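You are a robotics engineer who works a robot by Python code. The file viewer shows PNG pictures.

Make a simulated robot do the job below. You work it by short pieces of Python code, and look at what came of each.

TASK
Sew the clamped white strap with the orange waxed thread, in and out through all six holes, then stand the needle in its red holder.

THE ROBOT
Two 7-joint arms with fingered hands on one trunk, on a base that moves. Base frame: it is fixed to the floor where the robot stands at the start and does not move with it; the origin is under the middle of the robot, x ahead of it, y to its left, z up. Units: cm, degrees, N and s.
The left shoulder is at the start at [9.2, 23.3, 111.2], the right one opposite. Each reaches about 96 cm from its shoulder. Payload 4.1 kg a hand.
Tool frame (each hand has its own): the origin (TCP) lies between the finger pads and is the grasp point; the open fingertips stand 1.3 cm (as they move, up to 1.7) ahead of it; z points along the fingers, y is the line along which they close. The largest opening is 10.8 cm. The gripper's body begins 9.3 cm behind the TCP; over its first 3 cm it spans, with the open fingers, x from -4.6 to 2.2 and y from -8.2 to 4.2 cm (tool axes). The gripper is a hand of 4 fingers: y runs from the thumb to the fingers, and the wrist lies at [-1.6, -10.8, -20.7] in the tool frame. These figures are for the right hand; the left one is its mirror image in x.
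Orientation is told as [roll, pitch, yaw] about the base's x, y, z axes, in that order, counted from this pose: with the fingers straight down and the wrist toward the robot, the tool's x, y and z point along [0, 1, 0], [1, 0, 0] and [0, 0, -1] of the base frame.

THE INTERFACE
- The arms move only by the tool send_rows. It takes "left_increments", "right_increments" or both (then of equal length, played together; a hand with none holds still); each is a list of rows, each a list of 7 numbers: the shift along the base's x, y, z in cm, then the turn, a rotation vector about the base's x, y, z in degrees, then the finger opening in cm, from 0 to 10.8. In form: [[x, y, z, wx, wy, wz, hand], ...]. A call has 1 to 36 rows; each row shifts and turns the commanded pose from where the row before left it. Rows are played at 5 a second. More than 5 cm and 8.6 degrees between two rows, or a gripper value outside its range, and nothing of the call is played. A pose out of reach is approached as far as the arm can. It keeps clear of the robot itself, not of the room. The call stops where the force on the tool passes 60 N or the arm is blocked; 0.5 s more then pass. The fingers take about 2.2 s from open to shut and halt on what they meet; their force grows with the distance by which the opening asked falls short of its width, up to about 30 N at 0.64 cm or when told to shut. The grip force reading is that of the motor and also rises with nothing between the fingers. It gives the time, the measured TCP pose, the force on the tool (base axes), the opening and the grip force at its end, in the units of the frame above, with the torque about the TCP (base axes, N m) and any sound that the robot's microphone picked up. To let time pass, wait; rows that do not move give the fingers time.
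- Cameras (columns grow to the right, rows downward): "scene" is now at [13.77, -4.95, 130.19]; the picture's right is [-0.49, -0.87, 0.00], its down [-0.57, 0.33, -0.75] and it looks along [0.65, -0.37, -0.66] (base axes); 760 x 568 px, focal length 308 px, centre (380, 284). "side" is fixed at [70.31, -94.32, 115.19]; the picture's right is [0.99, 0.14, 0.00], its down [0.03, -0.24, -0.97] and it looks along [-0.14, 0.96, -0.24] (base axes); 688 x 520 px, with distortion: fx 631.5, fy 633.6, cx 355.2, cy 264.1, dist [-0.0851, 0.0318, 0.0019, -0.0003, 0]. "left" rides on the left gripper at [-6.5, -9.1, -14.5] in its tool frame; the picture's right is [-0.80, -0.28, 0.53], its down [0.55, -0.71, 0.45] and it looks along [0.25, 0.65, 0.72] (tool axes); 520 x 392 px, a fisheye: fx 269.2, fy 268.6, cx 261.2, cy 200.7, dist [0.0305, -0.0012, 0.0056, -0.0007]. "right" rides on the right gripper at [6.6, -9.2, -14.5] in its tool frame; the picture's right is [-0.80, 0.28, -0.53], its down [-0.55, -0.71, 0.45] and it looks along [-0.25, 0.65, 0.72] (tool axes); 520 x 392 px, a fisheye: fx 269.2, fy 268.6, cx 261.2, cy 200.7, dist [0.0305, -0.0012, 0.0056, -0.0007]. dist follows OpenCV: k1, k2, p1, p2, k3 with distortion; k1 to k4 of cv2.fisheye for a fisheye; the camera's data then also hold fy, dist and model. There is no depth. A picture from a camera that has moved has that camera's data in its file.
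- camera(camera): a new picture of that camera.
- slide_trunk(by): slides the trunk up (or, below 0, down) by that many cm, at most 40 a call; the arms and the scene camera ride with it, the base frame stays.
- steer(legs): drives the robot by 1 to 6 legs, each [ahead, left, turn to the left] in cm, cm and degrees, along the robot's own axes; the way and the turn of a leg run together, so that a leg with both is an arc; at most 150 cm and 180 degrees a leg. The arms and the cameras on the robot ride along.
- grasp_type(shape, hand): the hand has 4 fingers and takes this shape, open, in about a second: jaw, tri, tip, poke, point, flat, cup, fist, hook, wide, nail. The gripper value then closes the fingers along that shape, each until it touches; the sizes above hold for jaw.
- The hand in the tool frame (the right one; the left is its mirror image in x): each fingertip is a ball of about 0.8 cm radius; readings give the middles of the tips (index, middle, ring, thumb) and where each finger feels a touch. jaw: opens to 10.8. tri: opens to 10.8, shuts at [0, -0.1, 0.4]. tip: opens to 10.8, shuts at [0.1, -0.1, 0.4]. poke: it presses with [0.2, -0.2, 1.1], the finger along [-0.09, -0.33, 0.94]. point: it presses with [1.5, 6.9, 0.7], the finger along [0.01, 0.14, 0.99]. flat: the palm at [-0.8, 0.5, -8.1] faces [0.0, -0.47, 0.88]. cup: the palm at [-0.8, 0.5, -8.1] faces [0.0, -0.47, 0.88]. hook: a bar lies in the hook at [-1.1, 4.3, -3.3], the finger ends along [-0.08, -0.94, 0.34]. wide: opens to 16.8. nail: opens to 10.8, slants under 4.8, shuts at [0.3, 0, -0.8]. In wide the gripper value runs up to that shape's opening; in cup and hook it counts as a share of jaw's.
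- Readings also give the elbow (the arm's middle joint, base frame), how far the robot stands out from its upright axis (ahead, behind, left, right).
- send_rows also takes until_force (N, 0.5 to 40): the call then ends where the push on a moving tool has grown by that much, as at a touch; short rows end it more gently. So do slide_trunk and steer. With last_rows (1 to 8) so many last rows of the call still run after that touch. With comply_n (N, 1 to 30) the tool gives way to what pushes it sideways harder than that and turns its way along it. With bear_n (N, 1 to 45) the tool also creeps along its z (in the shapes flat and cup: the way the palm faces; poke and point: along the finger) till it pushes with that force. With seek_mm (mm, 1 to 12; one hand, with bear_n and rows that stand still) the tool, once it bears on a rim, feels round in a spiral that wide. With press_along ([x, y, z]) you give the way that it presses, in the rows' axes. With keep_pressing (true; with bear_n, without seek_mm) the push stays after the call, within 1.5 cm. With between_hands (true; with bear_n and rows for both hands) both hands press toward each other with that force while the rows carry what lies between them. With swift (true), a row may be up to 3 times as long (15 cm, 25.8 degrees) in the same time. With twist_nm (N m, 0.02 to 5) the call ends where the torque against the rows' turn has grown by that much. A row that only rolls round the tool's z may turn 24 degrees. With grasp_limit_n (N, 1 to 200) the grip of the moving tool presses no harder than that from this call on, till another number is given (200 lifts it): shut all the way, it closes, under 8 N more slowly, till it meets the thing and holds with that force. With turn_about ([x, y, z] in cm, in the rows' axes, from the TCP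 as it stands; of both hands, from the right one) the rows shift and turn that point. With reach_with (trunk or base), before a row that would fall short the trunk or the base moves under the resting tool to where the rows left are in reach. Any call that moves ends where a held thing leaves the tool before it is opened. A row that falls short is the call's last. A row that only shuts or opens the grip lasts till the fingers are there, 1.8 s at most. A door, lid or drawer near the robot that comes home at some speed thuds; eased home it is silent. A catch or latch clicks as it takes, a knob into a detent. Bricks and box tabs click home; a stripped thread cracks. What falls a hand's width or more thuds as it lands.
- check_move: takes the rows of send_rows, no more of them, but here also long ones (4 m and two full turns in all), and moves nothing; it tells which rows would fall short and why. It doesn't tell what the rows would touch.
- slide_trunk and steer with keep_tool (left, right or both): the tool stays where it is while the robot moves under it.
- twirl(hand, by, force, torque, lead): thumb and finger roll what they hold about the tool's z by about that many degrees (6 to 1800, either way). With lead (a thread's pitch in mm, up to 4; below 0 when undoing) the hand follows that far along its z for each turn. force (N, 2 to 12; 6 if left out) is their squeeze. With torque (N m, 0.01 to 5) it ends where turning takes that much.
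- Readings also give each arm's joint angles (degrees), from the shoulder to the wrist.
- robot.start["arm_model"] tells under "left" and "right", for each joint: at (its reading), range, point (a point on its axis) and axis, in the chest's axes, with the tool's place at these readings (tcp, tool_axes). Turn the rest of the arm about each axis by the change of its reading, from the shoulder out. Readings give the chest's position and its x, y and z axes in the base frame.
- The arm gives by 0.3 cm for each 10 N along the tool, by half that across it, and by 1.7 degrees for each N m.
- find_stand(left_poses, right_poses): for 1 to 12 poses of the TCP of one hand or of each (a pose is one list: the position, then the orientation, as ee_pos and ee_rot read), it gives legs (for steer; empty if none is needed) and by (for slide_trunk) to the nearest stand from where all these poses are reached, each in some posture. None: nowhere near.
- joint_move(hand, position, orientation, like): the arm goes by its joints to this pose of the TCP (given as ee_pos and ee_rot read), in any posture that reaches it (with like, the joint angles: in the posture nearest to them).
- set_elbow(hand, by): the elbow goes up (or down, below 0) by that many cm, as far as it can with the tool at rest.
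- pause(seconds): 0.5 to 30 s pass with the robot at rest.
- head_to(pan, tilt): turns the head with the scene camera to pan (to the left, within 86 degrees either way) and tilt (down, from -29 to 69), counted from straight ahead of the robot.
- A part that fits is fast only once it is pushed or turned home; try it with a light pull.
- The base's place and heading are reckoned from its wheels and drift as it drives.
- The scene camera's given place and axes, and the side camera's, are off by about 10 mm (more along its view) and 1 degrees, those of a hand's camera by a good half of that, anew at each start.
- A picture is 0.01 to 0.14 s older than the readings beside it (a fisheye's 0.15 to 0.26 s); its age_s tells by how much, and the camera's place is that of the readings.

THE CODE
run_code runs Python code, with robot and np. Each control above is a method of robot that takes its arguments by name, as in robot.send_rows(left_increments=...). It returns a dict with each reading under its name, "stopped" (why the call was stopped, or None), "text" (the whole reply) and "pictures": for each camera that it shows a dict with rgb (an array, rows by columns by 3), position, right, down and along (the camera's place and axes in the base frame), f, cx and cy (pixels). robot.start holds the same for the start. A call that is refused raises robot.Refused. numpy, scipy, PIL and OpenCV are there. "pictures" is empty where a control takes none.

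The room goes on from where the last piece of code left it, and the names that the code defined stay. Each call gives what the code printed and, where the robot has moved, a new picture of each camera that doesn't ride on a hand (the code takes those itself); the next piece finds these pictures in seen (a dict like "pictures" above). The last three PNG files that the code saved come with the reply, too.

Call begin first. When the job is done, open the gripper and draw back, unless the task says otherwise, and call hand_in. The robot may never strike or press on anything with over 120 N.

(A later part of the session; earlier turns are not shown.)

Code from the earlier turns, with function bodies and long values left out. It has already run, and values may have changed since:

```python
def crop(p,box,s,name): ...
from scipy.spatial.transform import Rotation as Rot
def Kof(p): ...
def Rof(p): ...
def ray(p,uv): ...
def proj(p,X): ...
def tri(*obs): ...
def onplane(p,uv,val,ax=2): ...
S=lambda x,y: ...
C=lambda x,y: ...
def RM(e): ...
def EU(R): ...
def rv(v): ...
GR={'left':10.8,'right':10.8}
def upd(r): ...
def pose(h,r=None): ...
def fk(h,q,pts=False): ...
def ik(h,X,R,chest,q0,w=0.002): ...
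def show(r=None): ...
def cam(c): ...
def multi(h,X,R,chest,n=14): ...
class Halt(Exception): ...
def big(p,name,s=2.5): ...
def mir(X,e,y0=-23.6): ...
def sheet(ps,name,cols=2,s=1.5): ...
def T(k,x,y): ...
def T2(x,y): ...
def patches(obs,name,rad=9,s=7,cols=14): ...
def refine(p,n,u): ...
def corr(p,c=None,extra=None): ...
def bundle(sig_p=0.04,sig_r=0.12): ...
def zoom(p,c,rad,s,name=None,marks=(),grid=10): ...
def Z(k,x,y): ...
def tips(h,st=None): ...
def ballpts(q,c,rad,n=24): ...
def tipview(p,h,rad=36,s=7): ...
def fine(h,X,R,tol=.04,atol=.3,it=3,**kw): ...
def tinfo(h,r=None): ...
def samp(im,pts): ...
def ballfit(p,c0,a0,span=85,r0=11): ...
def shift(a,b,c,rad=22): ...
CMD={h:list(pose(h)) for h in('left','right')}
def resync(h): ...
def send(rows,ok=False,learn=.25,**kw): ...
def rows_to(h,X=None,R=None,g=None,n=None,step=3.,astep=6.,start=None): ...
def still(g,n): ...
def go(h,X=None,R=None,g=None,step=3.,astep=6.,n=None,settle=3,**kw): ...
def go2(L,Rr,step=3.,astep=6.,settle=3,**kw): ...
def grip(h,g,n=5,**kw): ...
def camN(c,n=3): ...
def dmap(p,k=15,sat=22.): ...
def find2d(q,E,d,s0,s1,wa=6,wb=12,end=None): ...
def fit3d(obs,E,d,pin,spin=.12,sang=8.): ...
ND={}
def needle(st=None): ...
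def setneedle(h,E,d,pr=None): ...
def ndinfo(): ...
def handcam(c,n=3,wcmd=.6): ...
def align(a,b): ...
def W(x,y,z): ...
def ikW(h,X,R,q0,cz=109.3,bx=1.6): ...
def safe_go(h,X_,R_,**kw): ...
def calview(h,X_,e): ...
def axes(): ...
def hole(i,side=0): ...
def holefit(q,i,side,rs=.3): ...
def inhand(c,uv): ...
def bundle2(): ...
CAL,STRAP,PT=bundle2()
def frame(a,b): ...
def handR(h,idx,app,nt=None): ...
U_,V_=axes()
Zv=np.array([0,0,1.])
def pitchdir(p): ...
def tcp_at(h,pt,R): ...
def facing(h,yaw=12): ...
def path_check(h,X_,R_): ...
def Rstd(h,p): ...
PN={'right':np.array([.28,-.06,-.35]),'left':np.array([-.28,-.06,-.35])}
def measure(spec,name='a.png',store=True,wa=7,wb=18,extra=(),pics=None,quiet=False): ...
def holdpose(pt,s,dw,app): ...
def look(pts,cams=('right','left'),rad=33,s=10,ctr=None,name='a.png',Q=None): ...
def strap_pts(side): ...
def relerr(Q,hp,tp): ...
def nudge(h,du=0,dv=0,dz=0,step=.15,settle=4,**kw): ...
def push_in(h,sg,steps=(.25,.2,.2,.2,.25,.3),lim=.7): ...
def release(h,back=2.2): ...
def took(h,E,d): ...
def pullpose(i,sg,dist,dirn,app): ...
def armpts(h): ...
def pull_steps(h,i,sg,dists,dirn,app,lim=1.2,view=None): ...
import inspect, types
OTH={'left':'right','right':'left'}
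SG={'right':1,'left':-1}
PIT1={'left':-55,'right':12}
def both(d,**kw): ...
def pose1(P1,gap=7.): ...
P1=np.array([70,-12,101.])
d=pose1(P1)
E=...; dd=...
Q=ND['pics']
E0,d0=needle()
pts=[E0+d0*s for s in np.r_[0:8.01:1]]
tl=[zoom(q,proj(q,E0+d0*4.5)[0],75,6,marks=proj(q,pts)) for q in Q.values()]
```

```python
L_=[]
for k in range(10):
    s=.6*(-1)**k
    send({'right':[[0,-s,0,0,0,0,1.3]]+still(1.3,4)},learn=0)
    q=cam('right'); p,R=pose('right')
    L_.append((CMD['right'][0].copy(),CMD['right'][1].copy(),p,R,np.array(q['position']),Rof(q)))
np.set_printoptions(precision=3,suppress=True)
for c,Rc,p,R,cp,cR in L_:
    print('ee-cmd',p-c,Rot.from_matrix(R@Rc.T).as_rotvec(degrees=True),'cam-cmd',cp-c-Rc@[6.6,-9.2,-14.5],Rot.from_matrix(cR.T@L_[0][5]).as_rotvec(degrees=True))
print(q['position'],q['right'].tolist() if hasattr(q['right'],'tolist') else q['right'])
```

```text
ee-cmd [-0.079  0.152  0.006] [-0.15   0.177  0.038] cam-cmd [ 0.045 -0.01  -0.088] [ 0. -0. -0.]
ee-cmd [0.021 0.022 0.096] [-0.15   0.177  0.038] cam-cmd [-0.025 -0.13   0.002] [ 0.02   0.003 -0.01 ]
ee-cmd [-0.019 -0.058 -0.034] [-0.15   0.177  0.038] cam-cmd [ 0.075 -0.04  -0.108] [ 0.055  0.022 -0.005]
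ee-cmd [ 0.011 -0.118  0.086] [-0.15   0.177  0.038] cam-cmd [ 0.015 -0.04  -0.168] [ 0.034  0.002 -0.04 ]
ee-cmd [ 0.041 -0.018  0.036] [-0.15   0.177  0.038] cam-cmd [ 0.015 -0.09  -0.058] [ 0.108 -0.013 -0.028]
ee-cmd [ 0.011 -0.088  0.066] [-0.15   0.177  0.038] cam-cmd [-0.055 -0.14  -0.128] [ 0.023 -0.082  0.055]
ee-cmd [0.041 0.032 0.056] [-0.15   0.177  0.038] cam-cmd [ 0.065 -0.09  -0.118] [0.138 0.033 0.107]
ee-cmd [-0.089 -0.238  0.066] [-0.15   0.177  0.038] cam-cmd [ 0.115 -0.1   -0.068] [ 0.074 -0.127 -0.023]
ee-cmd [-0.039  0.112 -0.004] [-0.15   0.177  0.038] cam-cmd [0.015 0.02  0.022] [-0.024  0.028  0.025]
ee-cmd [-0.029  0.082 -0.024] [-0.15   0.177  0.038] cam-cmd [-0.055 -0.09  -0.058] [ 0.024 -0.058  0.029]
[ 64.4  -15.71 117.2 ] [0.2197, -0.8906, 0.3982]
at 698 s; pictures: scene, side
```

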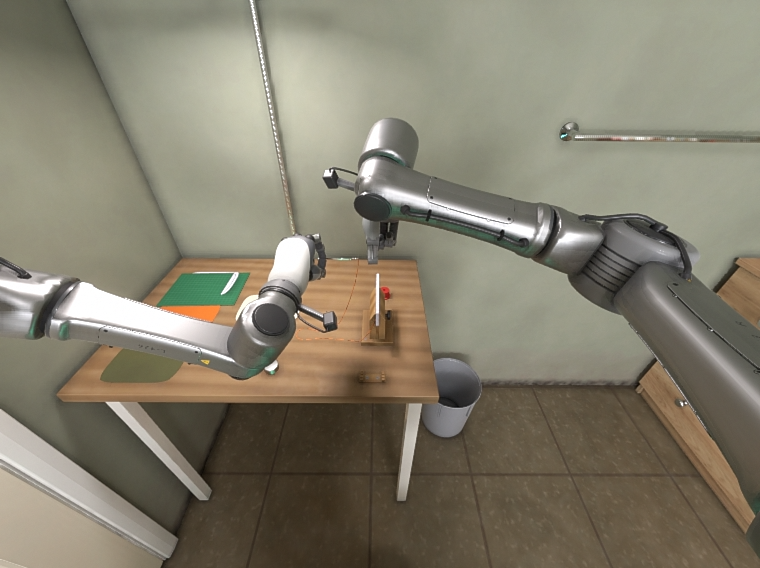

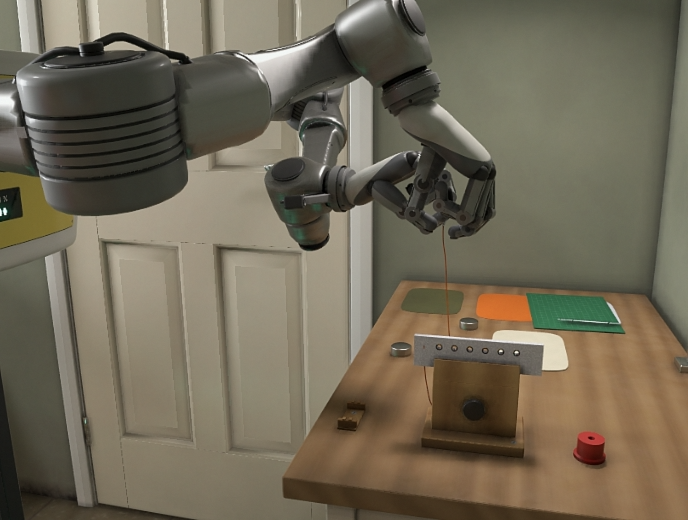

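```python
MS={'left':[],'right':[]}; EE={'left':[],'right':[]}
for k in range(20):
    s=.4*(-1)**k
    send({'right':[[0,-s,0,0,0,0,1.3]]+still(1.3,4),'left':[[0,s,0,0,0,0,0]]+still(0,4)},learn=0)
    for h in MS:
        q=cam(h); p,R=pose(h); MS[h].append((R.T@(np.array(q['position'])-CMD[h][0]),Rof(q)@R)); EE[h].append(p-CMD[h][0])
MOUNT={}
for h in MS:
    e=np.mean(EE[h],0); R=pose(h)[1]; m=np.mean([x[0] for x in MS[h]],0)-R.T@e
    Rm=Rot.from_matrix([x[1] for x in MS[h]]).mean().as_matrix(); MOUNT[h]=(m,Rm); CMD[h]=[CMD[h][0]+e,R]
    print(h,'ee-cmd',e,np.std(EE[h],0),'mount',m,np.std([x[0] for x in MS[h]],0))
def best(h):
    p,R=pose(h); c=CMD[h][0]
    return (c if np.linalg.norm(c-p)<.4 else p),R
def handcam(c,n=3):
    p=camN(c,n)
    if c in CMD:
        pos,R=best(c); m,Rm=MOUNT[c]; p['position']=pos+R@m; p['right'],p['down'],p['along']=Rm@R.T
    return corr(p)
src=inspect.getsource(measure).replace("p,R=CMD[h]; p=.6*p+.4*pose(h)[0]; R=pose(h)[1];","p,R=best(h);"); exec(src); SRC={'measure':src}
src=inspect.getsource(send).replace("rv(learn*dr)","rv(min(1,3*learn)*dr)"); exec(src); SRC['send']=src
E,dd=measure([('left',5.8,0,'eye'),('right',5.8,0,'eye')],store=False)
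p,R=best('left'); print('E in hand',R.T@(E-p),R.T@dd,'pinch',R.T@(E+7.05*dd-p)); tinfo('left')
```

```text
left ee-cmd [-0.017 -0.009  0.05 ] [0.069 0.059 0.063] mount [ -6.549  -9.067 -14.442] [0.07  0.07  0.054]
right ee-cmd [-0.012 -0.032 -0.016] [0.059 0.074 0.076] mount [  6.508  -9.136 -14.445] [0.06  0.058 0.072]
left score 0.50 [273.075 240.246] [351.068 206.408] [352.209 205.912]
right score 0.62 [144.186 185.553] [231.116 227.103] [230.239 226.684]
res [ 0.554 -0.058 -0.372 -0.002  0.009  0.007 -0.174 -0.009 -0.787 -0.136  0.006  0.695]
E in hand [-7.118 -0.475  1.124] [ 0.981  0.071 -0.179] pinch [-0.2    0.026 -0.137]
left [70.13, -11.78, 101.02] gf 8.0 w 0.0 tips [-0.38  0.53 -0.84] [-0.28 -0.45 -0.9 ] touch [[-0.21, 0.07, -0.19], None, None, [-0.24, -0.05, -0.06]] F [0.18, -0.2, 0.02]
at 728 s; pictures: scene, side, a.png
```

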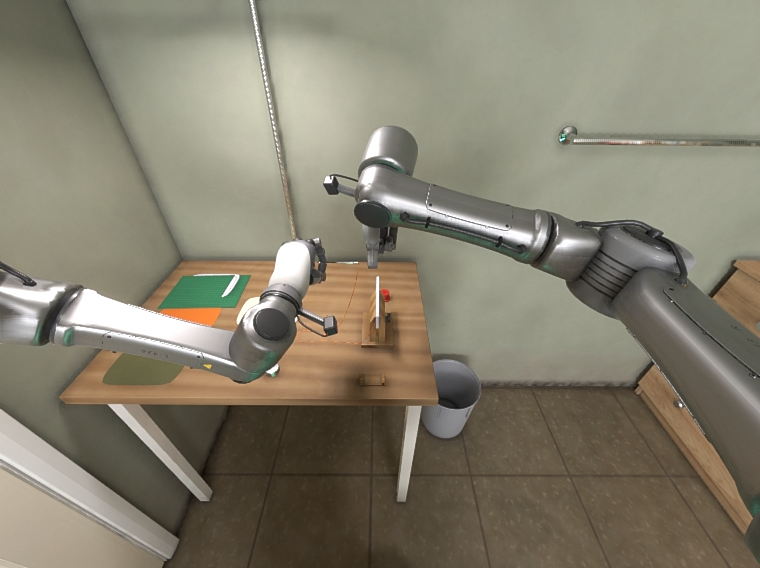

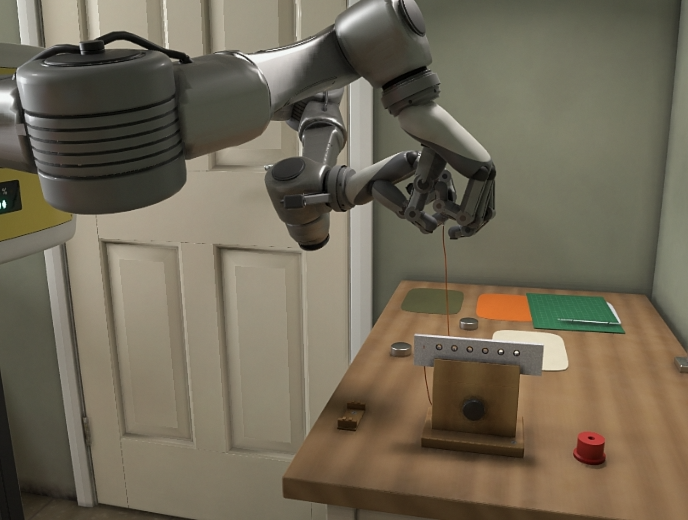

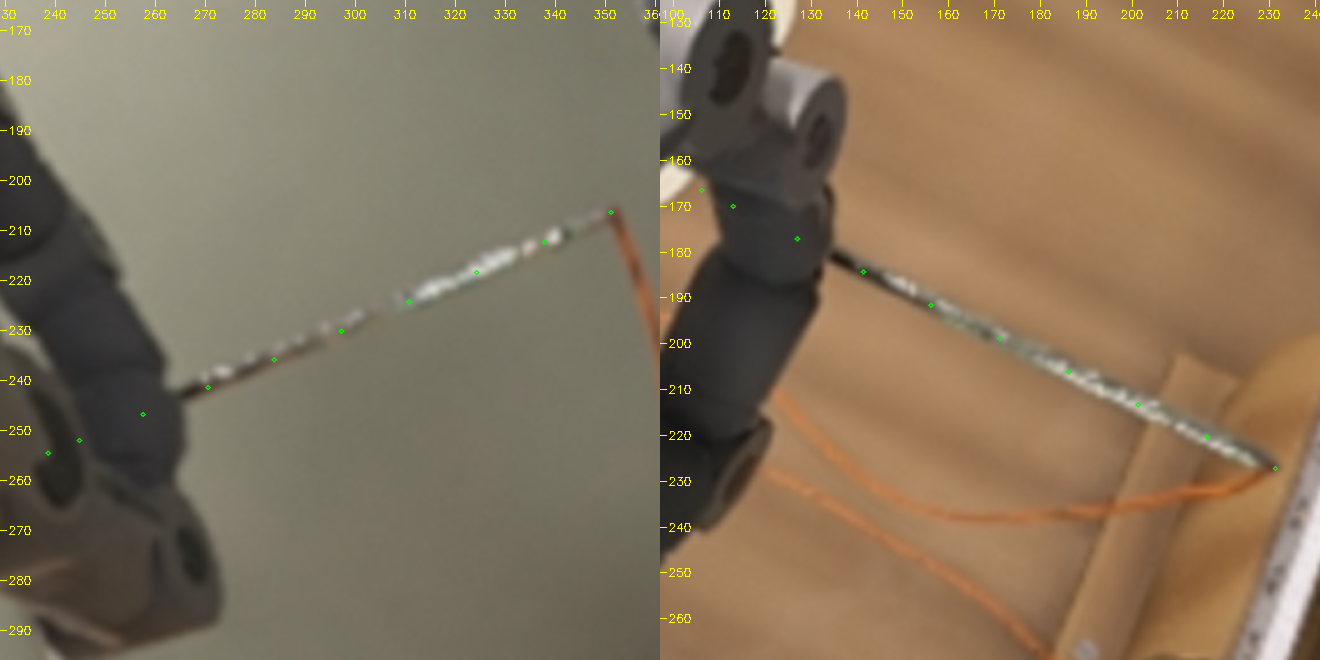

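```python
setneedle('left',E,dd,best('left')); ndinfo()
def slide_on(o,E,d,s,app,s_from=None,step=.6):
    """open hand o comes along the needle's axis to needle coordinate s"""
    sg=np.sign(d@V_)*SG[o]; R=handR(o,sg*d,app)
    if s_from is not None: go(o,tcp_at(o,E+d*s_from,R),R,step=step,astep=3,settle=2)
    return go(o,tcp_at(o,E+d*s,R),R,step=step,astep=3,settle=5,until_force=4)
def inrecv(o,E,d):
    p,R=best(o); e=R.T@(E-p); dd=R.T@d; s=(PN[o][0]-e[0])/dd[0]; print('needle in',o,'frame: s=%.2f'%s,e+dd*s,'want',PN[o],'dir',dd); return s
slide_on('right',E,dd,4.15,pitchdir(12),s_from=-1.5)
show(); inrecv('right',*needle())
Q=look([needle()[0]+needle()[1]*s for s in np.r_[0:8.01:1]],rad=70,s=6,ctr=needle()[0]+needle()[1]*4.15)
```

```text
needle in left s=7.00 pinch [-0.246  0.023 -0.129] dir [ 0.981  0.071 -0.179] slopes y 4.1 z -10.3
t 733.4 stopped None
  left [70.13, -11.76, 101.02] [-17.2, -54.1, 2.4] F [0.4, 0.9, 0.1] w 0.0 gf 8.1 nail q [76.8, 58.3, -105.1, 120.1, -28.8, -78.9, 133.2] elb [43.79, 25.36, 116.73]
  right [69.82, -15.08, 100.63] [3.9, 12.4, -11.5] F [0.2, 0.1, -0.1] w 1.22 gf 0.0 nail q [84.1, 20.8, -62.0, 88.0, 60.0, -95.7, 87.3] elb [46.7, -46.4, 115.34]
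needle in right frame: s=4.15 [ 0.28  -0.113 -0.366] want [ 0.28 -0.06 -0.35] dir [ 0.99  -0.099  0.102]
at 733 s; pictures: scene, side, a.png
```

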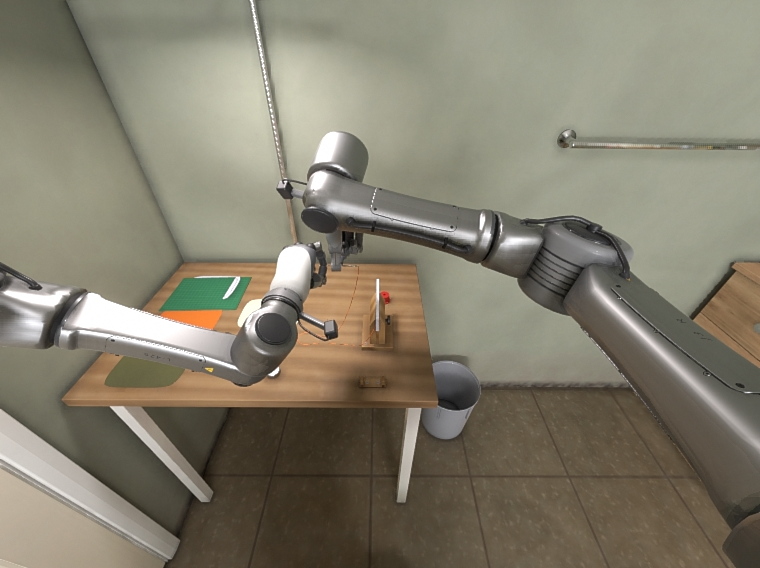

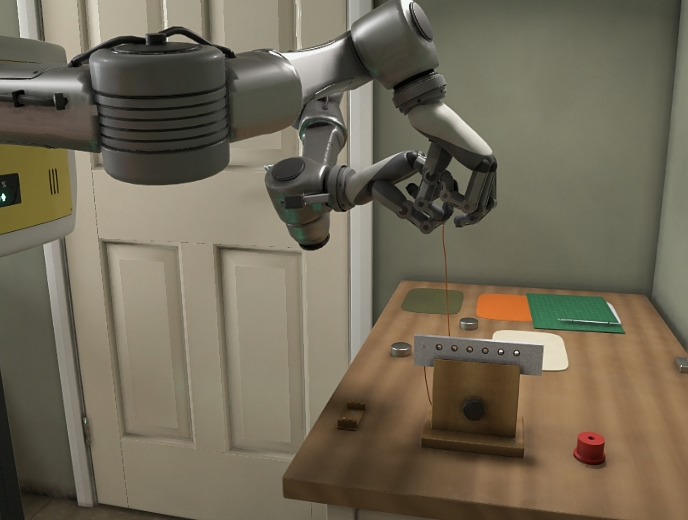

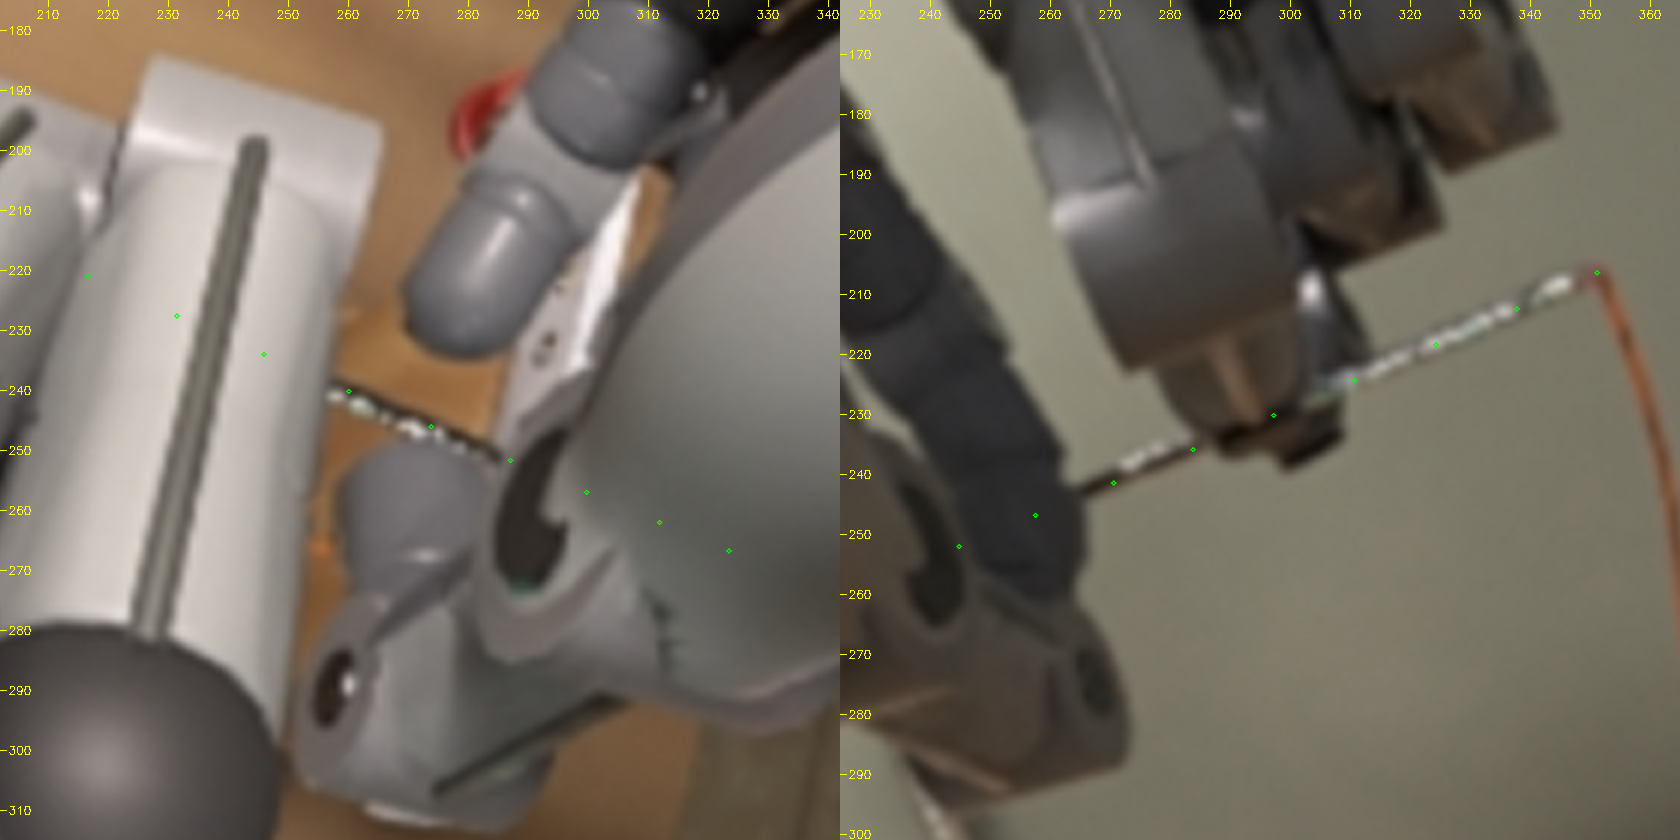

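```python
E,dd=needle()
r=grip('right',0,7,grasp_limit_n=8); tinfo('right'); tinfo('left')
r=grip('right',0,5); tinfo('right'); tinfo('left')
Q=look([E+dd*s for s in np.r_[0:8.01:1]],rad=70,s=6,ctr=E+dd*4.15)
```

```text
right [69.81, -15.08, 100.66] gf 5.2 w 0.0 tips [ 0.42  0.53 -0.81] [ 0.19 -0.64 -0.96] touch [[0.26, -0.01, -0.25], None, None, [0.11, -0.12, -0.25]] F [-0.19, 0.07, 0.72]
left [70.14, -11.76, 100.99] gf 7.8 w 0.0 tips [-0.38  0.53 -0.84] [-0.28 -0.45 -0.9 ] touch [[-0.14, 0.07, -0.19], None, None, [-0.33, 0.02, -0.12]] F [0.31, -0.01, -0.65]
right [69.81, -15.07, 100.67] gf 5.1 w 0.0 tips [ 0.4   0.42 -0.85] [ 0.19 -0.64 -0.96] touch [[0.24, -0.02, -0.34], None, None, [-0.02, -0.11, -0.21]] F [-0.55, -0.02, 1.25]
left [70.14, -11.76, 100.98] gf 8.1 w 0.0 tips [-0.38  0.53 -0.84] [-0.3  -0.61 -0.87] touch [[-0.22, 0.15, -0.22], None, None, [-0.46, -0.08, -0.16]] F [0.59, 0.05, -1.14]
at 737 s; pictures: scene, side, a.png
```

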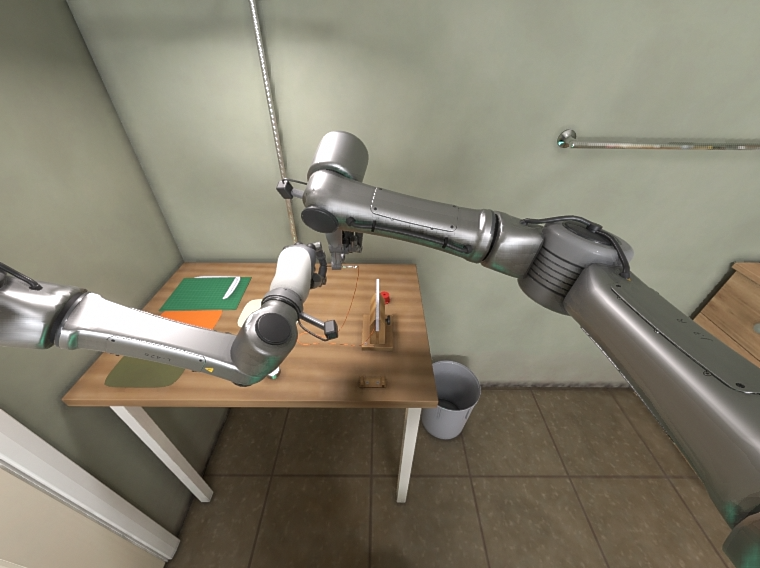

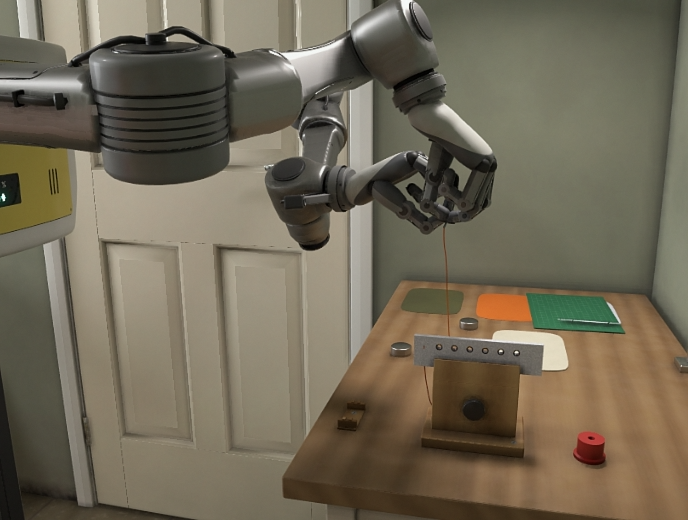

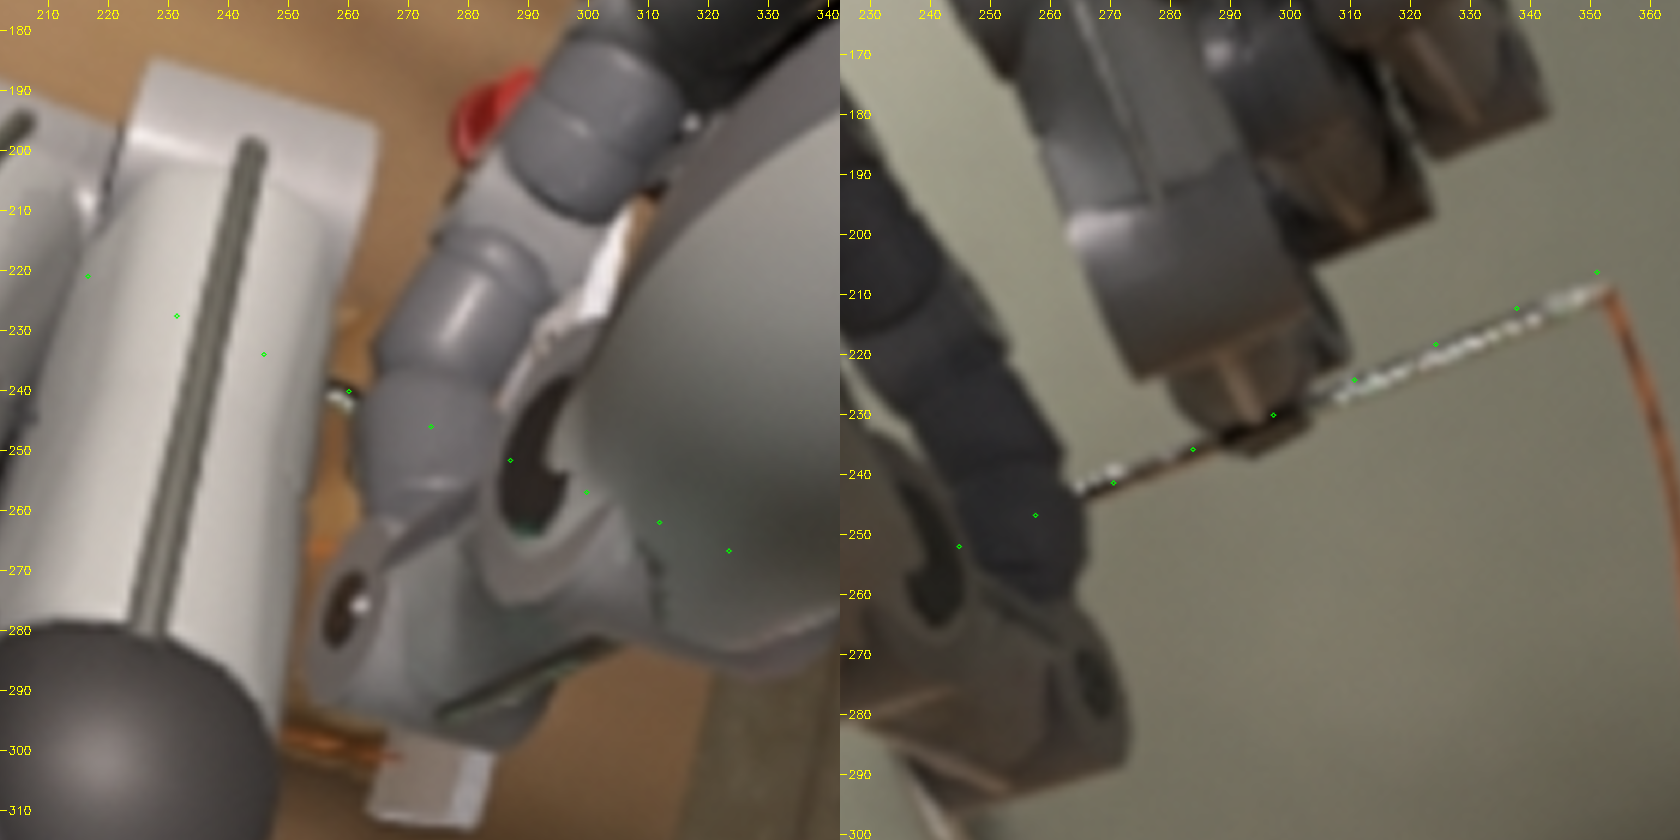

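```python
release('left'); took('right',E,dd); tinfo('right')
go('left',CMD['left'][0]+7*V_,None,step=1.5,settle=5); tinfo('right')
E,dd=measure([('right',5.4,8.5,'tip'),('left',5.4,8.5,'tip'),('left',2.8,0,'eye')],store=False)
p,R=best('right'); print('E in hand',R.T@(E-p),R.T@dd); inrecv('right',E,dd)
```

```text
needle in right s=4.12 pinch [ 0.253 -0.11  -0.138] dir [ 0.99  -0.099  0.101] slopes y -5.7 z 5.8
right [69.8, -15.08, 100.63] gf 5.1 w 0.0 tips [ 0.34  0.54 -0.82] [ 0.19 -0.64 -0.96] touch [[0.2, 0.0, -0.31], None, None, [0.23, -0.18, -0.13]] F [-0.4, -0.5, 0.4]
right [69.81, -15.09, 100.64] gf 5.1 w 0.0 tips [ 0.34  0.54 -0.82] [ 0.19 -0.64 -0.96] touch [[0.13, 0.04, -0.3], None, None, [0.18, -0.21, -0.17]] F [0.11, 0.01, 0.01]
right score 0.58 [254.146 239.541] [208.759 221.208] [207.722 220.789]
left score 0.64 [380.022 213.906] [343.055 230.98 ] [343.056 230.979]
left score 0.39 [409.095 199.809] [437.934 185.496] [439.501 184.718]
res [ 0.143 -0.007  0.24  -0.019 -0.007 -0.    -0.369  0.296 -0.75  -0.08   0.02  -0.003 -0.165  0.195 -1.233]
E in hand [-3.918  0.449 -0.544] [ 0.987 -0.127  0.097]
needle in right frame: s=4.25 [ 0.28  -0.092 -0.131] want [ 0.28 -0.06 -0.35] dir [ 0.987 -0.127  0.097]
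at 743 s; pictures: scene, side, a.png
```

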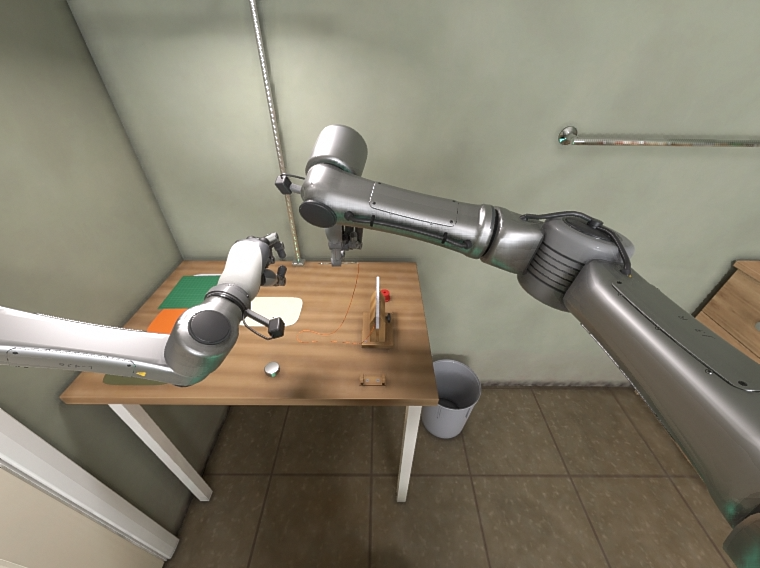

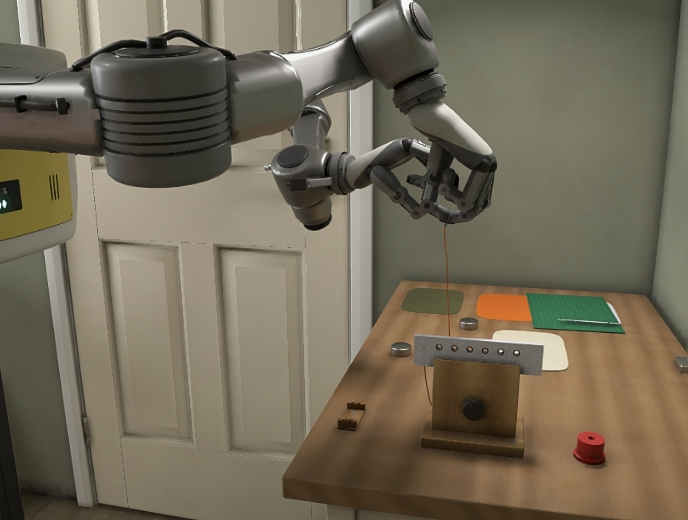

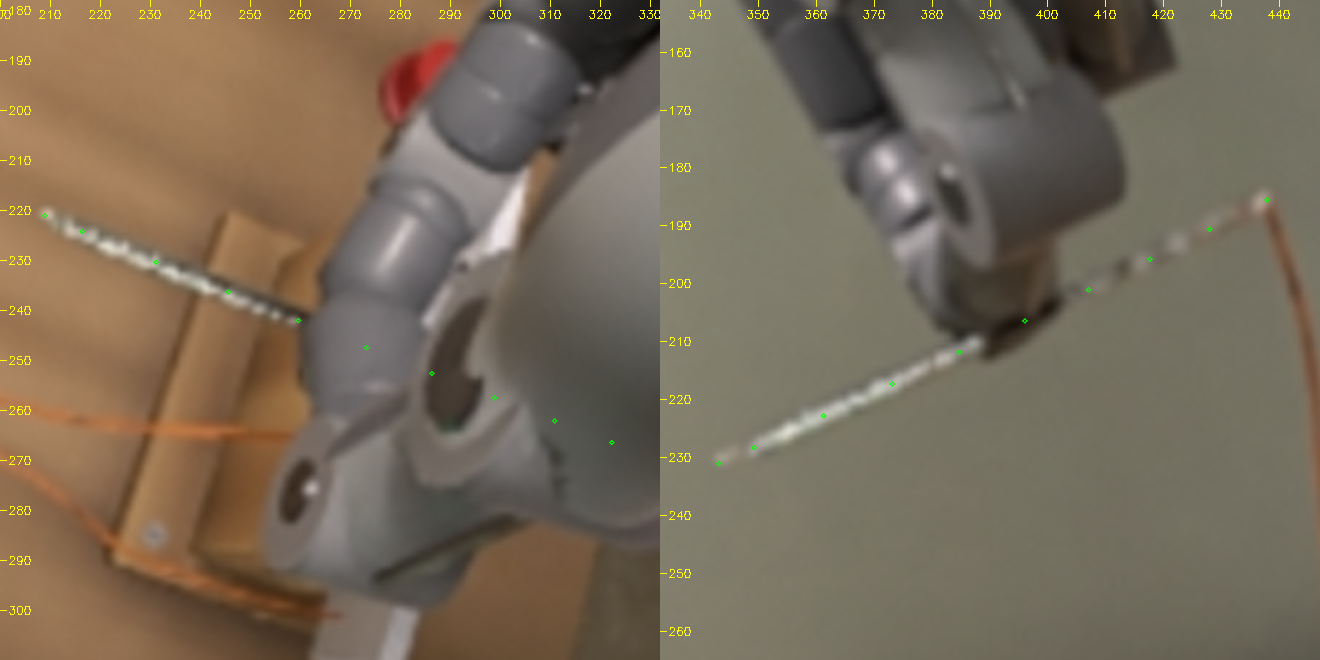

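```python
setneedle('right',E,dd,best('right')); ndinfo()
def fdir(h,yaw=12): return SG[h]*V_*np.cos(np.radians(yaw))-U_*np.sin(np.radians(yaw))
def pose2(P2,gap=8.,s2=1.3):
    h=ND['h']; o=OTH[h]
    Xh,Rh=holdpose(P2,4.2,Zv,fdir(h)); Ro=facing(o)
    Xo=tcp_at(o,np.array(P2)-Zv*(4.2-s2),Ro)-gap*Ro[:,2]
    return {h:(Xh,Rh),o:(Xo,Ro)}
P2=np.array([70,-17,100.]); d=pose2(P2)
for h in d: path_check(h,*d[h]); print(h,d[h][0],EU(d[h][1]))
both(d,step=1.5,astep=4,settle=5); show(); tinfo('right')
E,dd=measure([('right',5.4,8.5,'tip'),('left',5.4,8.5,'tip'),('left',2.8,0,'eye')],store=False)
print('pred',needle(),'meas',E,dd); inrecv('right',E,dd)
```

```text
needle in right s=4.23 pinch [ 0.255 -0.089 -0.133] dir [ 0.987 -0.127  0.097] slopes y -7.3 z 5.6
right every row is in reach
right [ 70.035 -16.836  99.778] [95.623  7.313  7.943]
left every row is in reach
left [72.219 -9.748 96.059] [-95.711   5.682 -17.343]
t 749.9 stopped None
  left [72.24, -9.56, 96.05] [-95.7, 5.9, -17.4] F [1.0, -0.3, 0.3] w 1.2 gf 0.1 nail q [42.1, 50.3, -56.7, 75.2, -0.2, 39.6, 160.1] elb [36.8, 27.2, 98.29]
  right [69.99, -16.81, 99.77] [95.3, 7.6, 7.5] F [0.0, 0.6, -0.1] w 0.0 gf 5.0 nail q [38.8, 24.1, -32.3, 99.5, 77.0, -28.3, 70.1] elb [32.89, -56.48, 89.43]
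right [69.99, -16.81, 99.77] gf 5.0 w 0.0 tips [ 0.34  0.54 -0.82] [ 0.19 -0.64 -0.96] touch [[0.16, -0.04, -0.28], None, None, [0.1, -0.24, -0.09]] F [-0.07, 0.24, 0.28]
right score 0.28 [253.147 241.089] [209.117 220.065] [207.832 219.452]
left score 0.63 [346.15  257.839] [376.54  243.185] [377.441 242.75 ]
left score 0.20 [319.317 267.764] [291.263 279.429] [280.875 283.748]
res [-0.089 -1.733 -0.215 -0.093  0.149 -0.024 -0.242 -0.057 -0.951 -1.775  0.106 -0.663  0.654 -0.281 -7.455]
pred (array([ 69.975, -17.012,  95.799]), array([0.003, 0.005, 1.   ])) meas [ 69.785 -16.456  95.937] [ 0.006 -0.123  0.992]
needle in right frame: s=4.17 [ 0.28  -0.269 -0.086] want [ 0.28 -0.06 -0.35] dir [ 0.989 -0.141 -0.032]
at 750 s; pictures: scene, side, a.png
```

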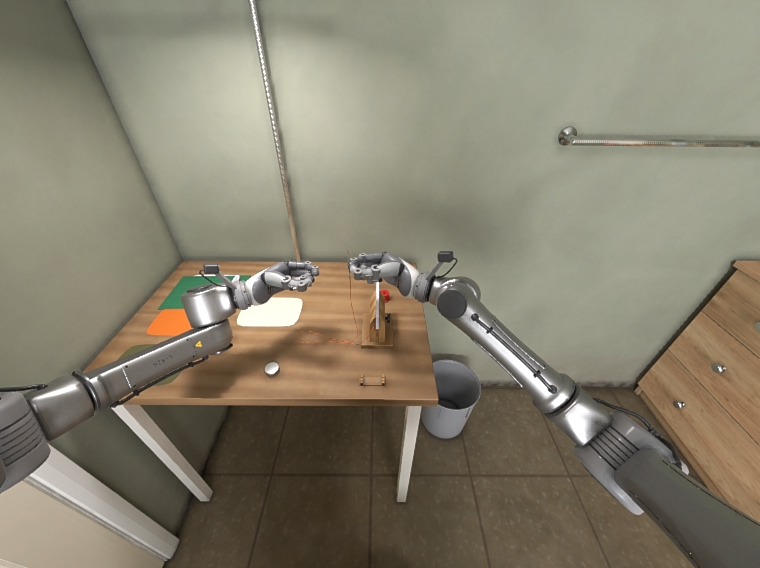

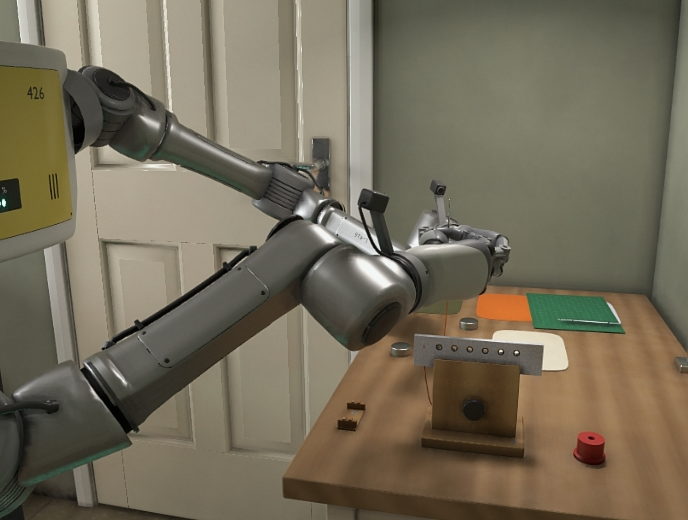

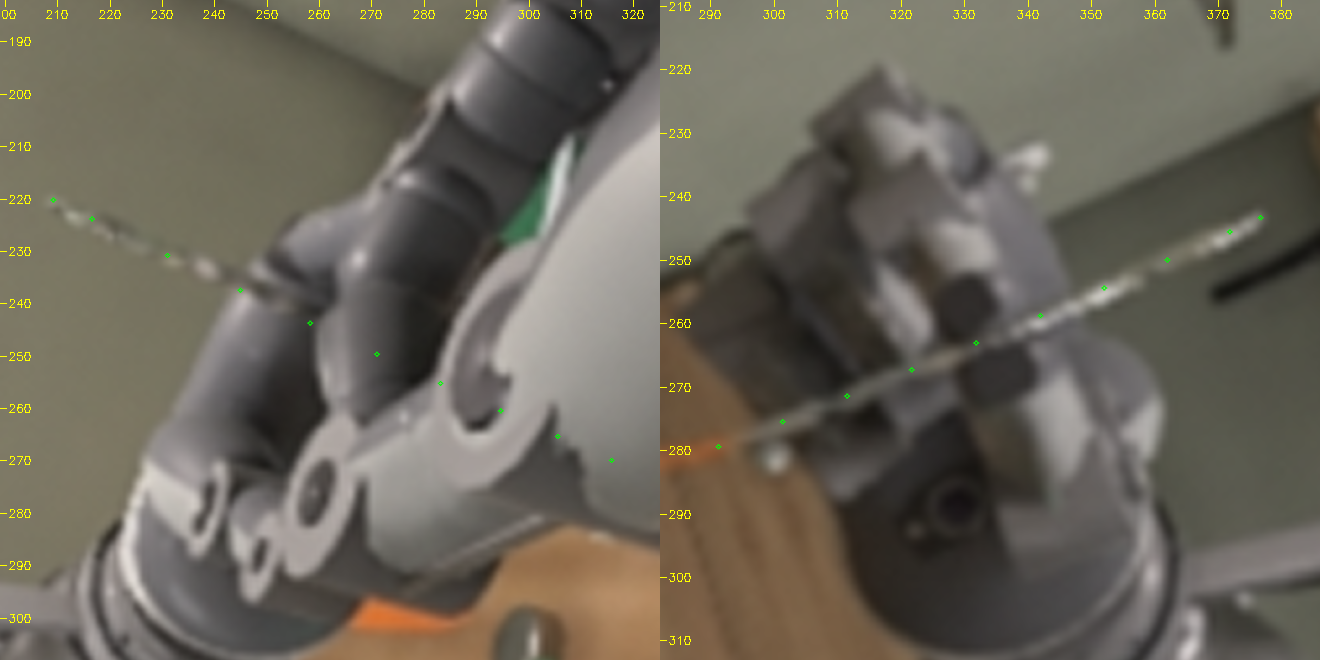

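```python
E,dd=needle(); Q=dict(ND['pics']); Q['scene']=handcam('scene',5)
pts=[E+dd*s for s in np.r_[0:8.01:1,8.5]]
tl=[zoom(Q[c],proj(Q[c],E+dd*4.2)[0],r_,330/r_,marks=proj(Q[c],pts)) for c,r_ in (('right',70),('left',55),('scene',33))]
sheet(tl,'a.png',3,1)
for c in('right','left'): print(c,Q[c]['position'],proj(Q[c],pts)[[0,4,-1]])
```

```text
right [ 63.476 -31.997 106.232] [[322.226 266.379]
 [273.21  247.427]
 [208.846 221.06 ]]
left [ 68.312   7.856 102.321] [[290.65  277.747]
 [330.004 261.628]
 [375.369 241.359]]
at 750 s; pictures: a.png
```

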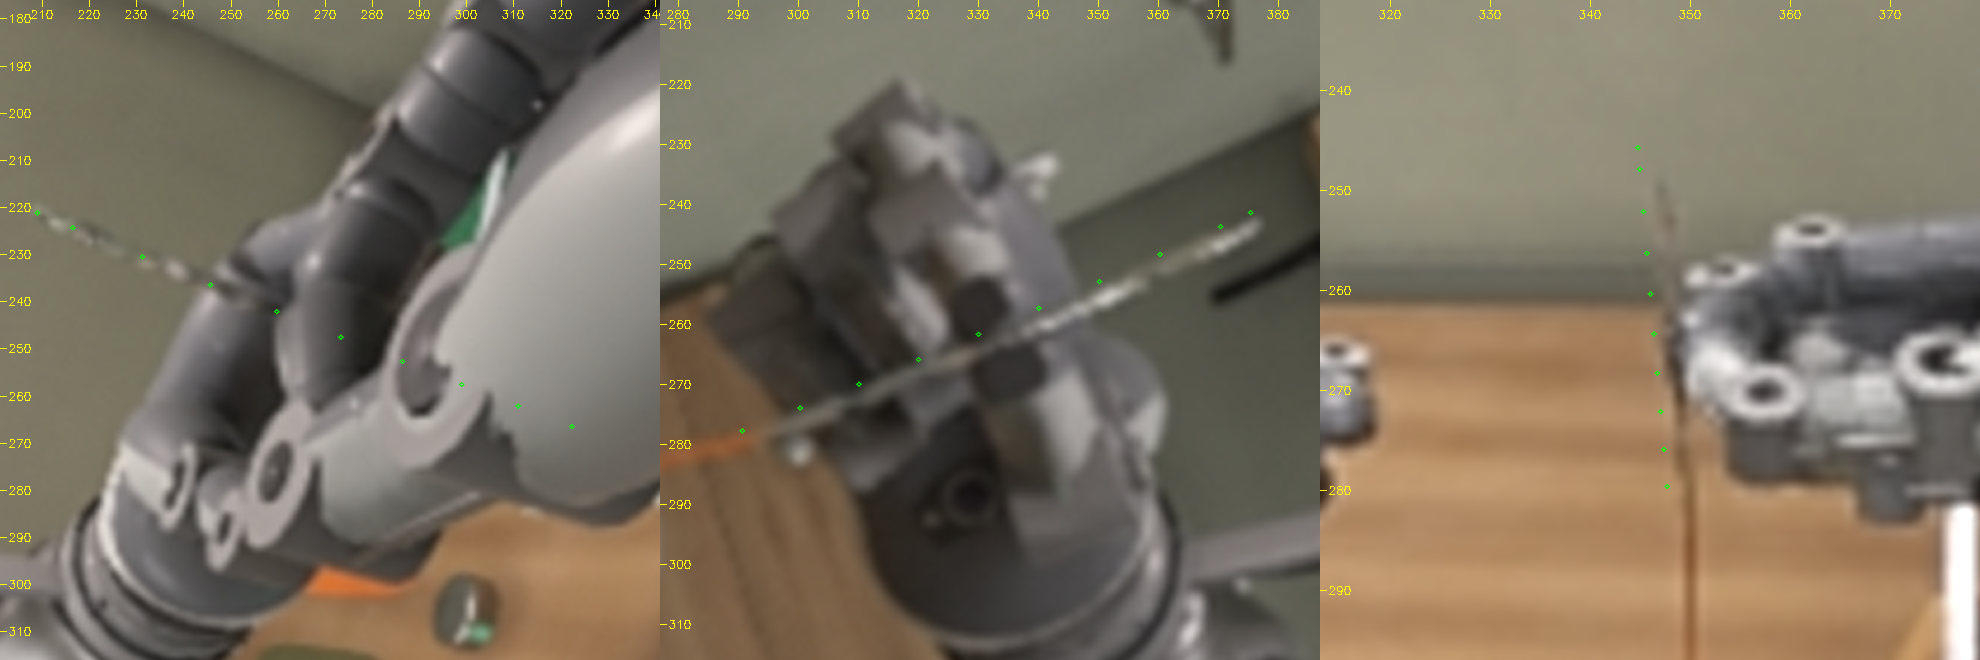

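```python
def dither(hs,n=4,a=.3):
    """average the noisy position readings over small to-and-fro moves along the tool's x"""
    e={h:[] for h in hs}; ax=needle()[1]
    for k in range(n):
        send({h:[list(map(float,np.r_[a*(-1)**k*ax,0,0,0,GR[h]]))]+still(GR[h],3) for h in hs},learn=0)
        for h in hs:
            p,R=pose(h); q=cam(h); e[h]+= [p-CMD[h][0],np.array(q['position'])-R@MOUNT[h][0]-CMD[h][0]]
    for h in hs:
        m=np.mean(e[h],0); CMD[h]=[CMD[h][0]+.8*m,pose(h)[1]]; print('dither',h,m)
def come_on(o,s,app,back):
    E,d=needle(); R=handR(o,d,app); return go(o,tcp_at(o,E+d*s,R)-back*R[:,2],R,step=.8 if back>1 else .4,astep=3,settle=4,until_force=4)
come_on('left',1.3,fdir('left'),2.5); dither(['left','right'])
come_on('left',1.3,fdir('left'),0); E,dd=needle(); inrecv('left',E,dd); tinfo('left'); tinfo('right')
Q={c:handcam(c) for c in('right','left','scene')}; pts=[E+dd*s for s in np.r_[0:8.01:1,8.5]]
tl=[zoom(Q[c],proj(Q[c],E+dd*2.5)[0],r_,330/r_,marks=proj(Q[c],pts) if c!='scene' else []) for c,r_ in (('right',55),('left',55),('scene',25))]
sheet(tl,'a.png',3,1)
```

```text
dither left [ 0.042 -0.011 -0.108]
dither right [-0.1   -0.069 -0.038]
needle in left frame: s=1.32 [-0.28  -0.061 -0.343] want [-0.28 -0.06 -0.35] dir [-0.99  -0.101  0.1  ]
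left [69.83, -17.41, 96.9] gf 0.0 w 1.2 tips [-0.16  1.42 -0.72] [-0.11 -1.55 -0.89] touch None F [0.09, 0.11, 0.07]
right [70.03, -16.88, 99.8] gf 5.4 w 0.0 tips [ 0.34  0.54 -0.82] [ 0.19 -0.64 -0.96] touch [[0.22, -0.05, -0.26], None, None, [0.26, -0.16, -0.15]] F [0.46, -0.21, 0.0]
at 759 s; pictures: scene, side, a.png
```

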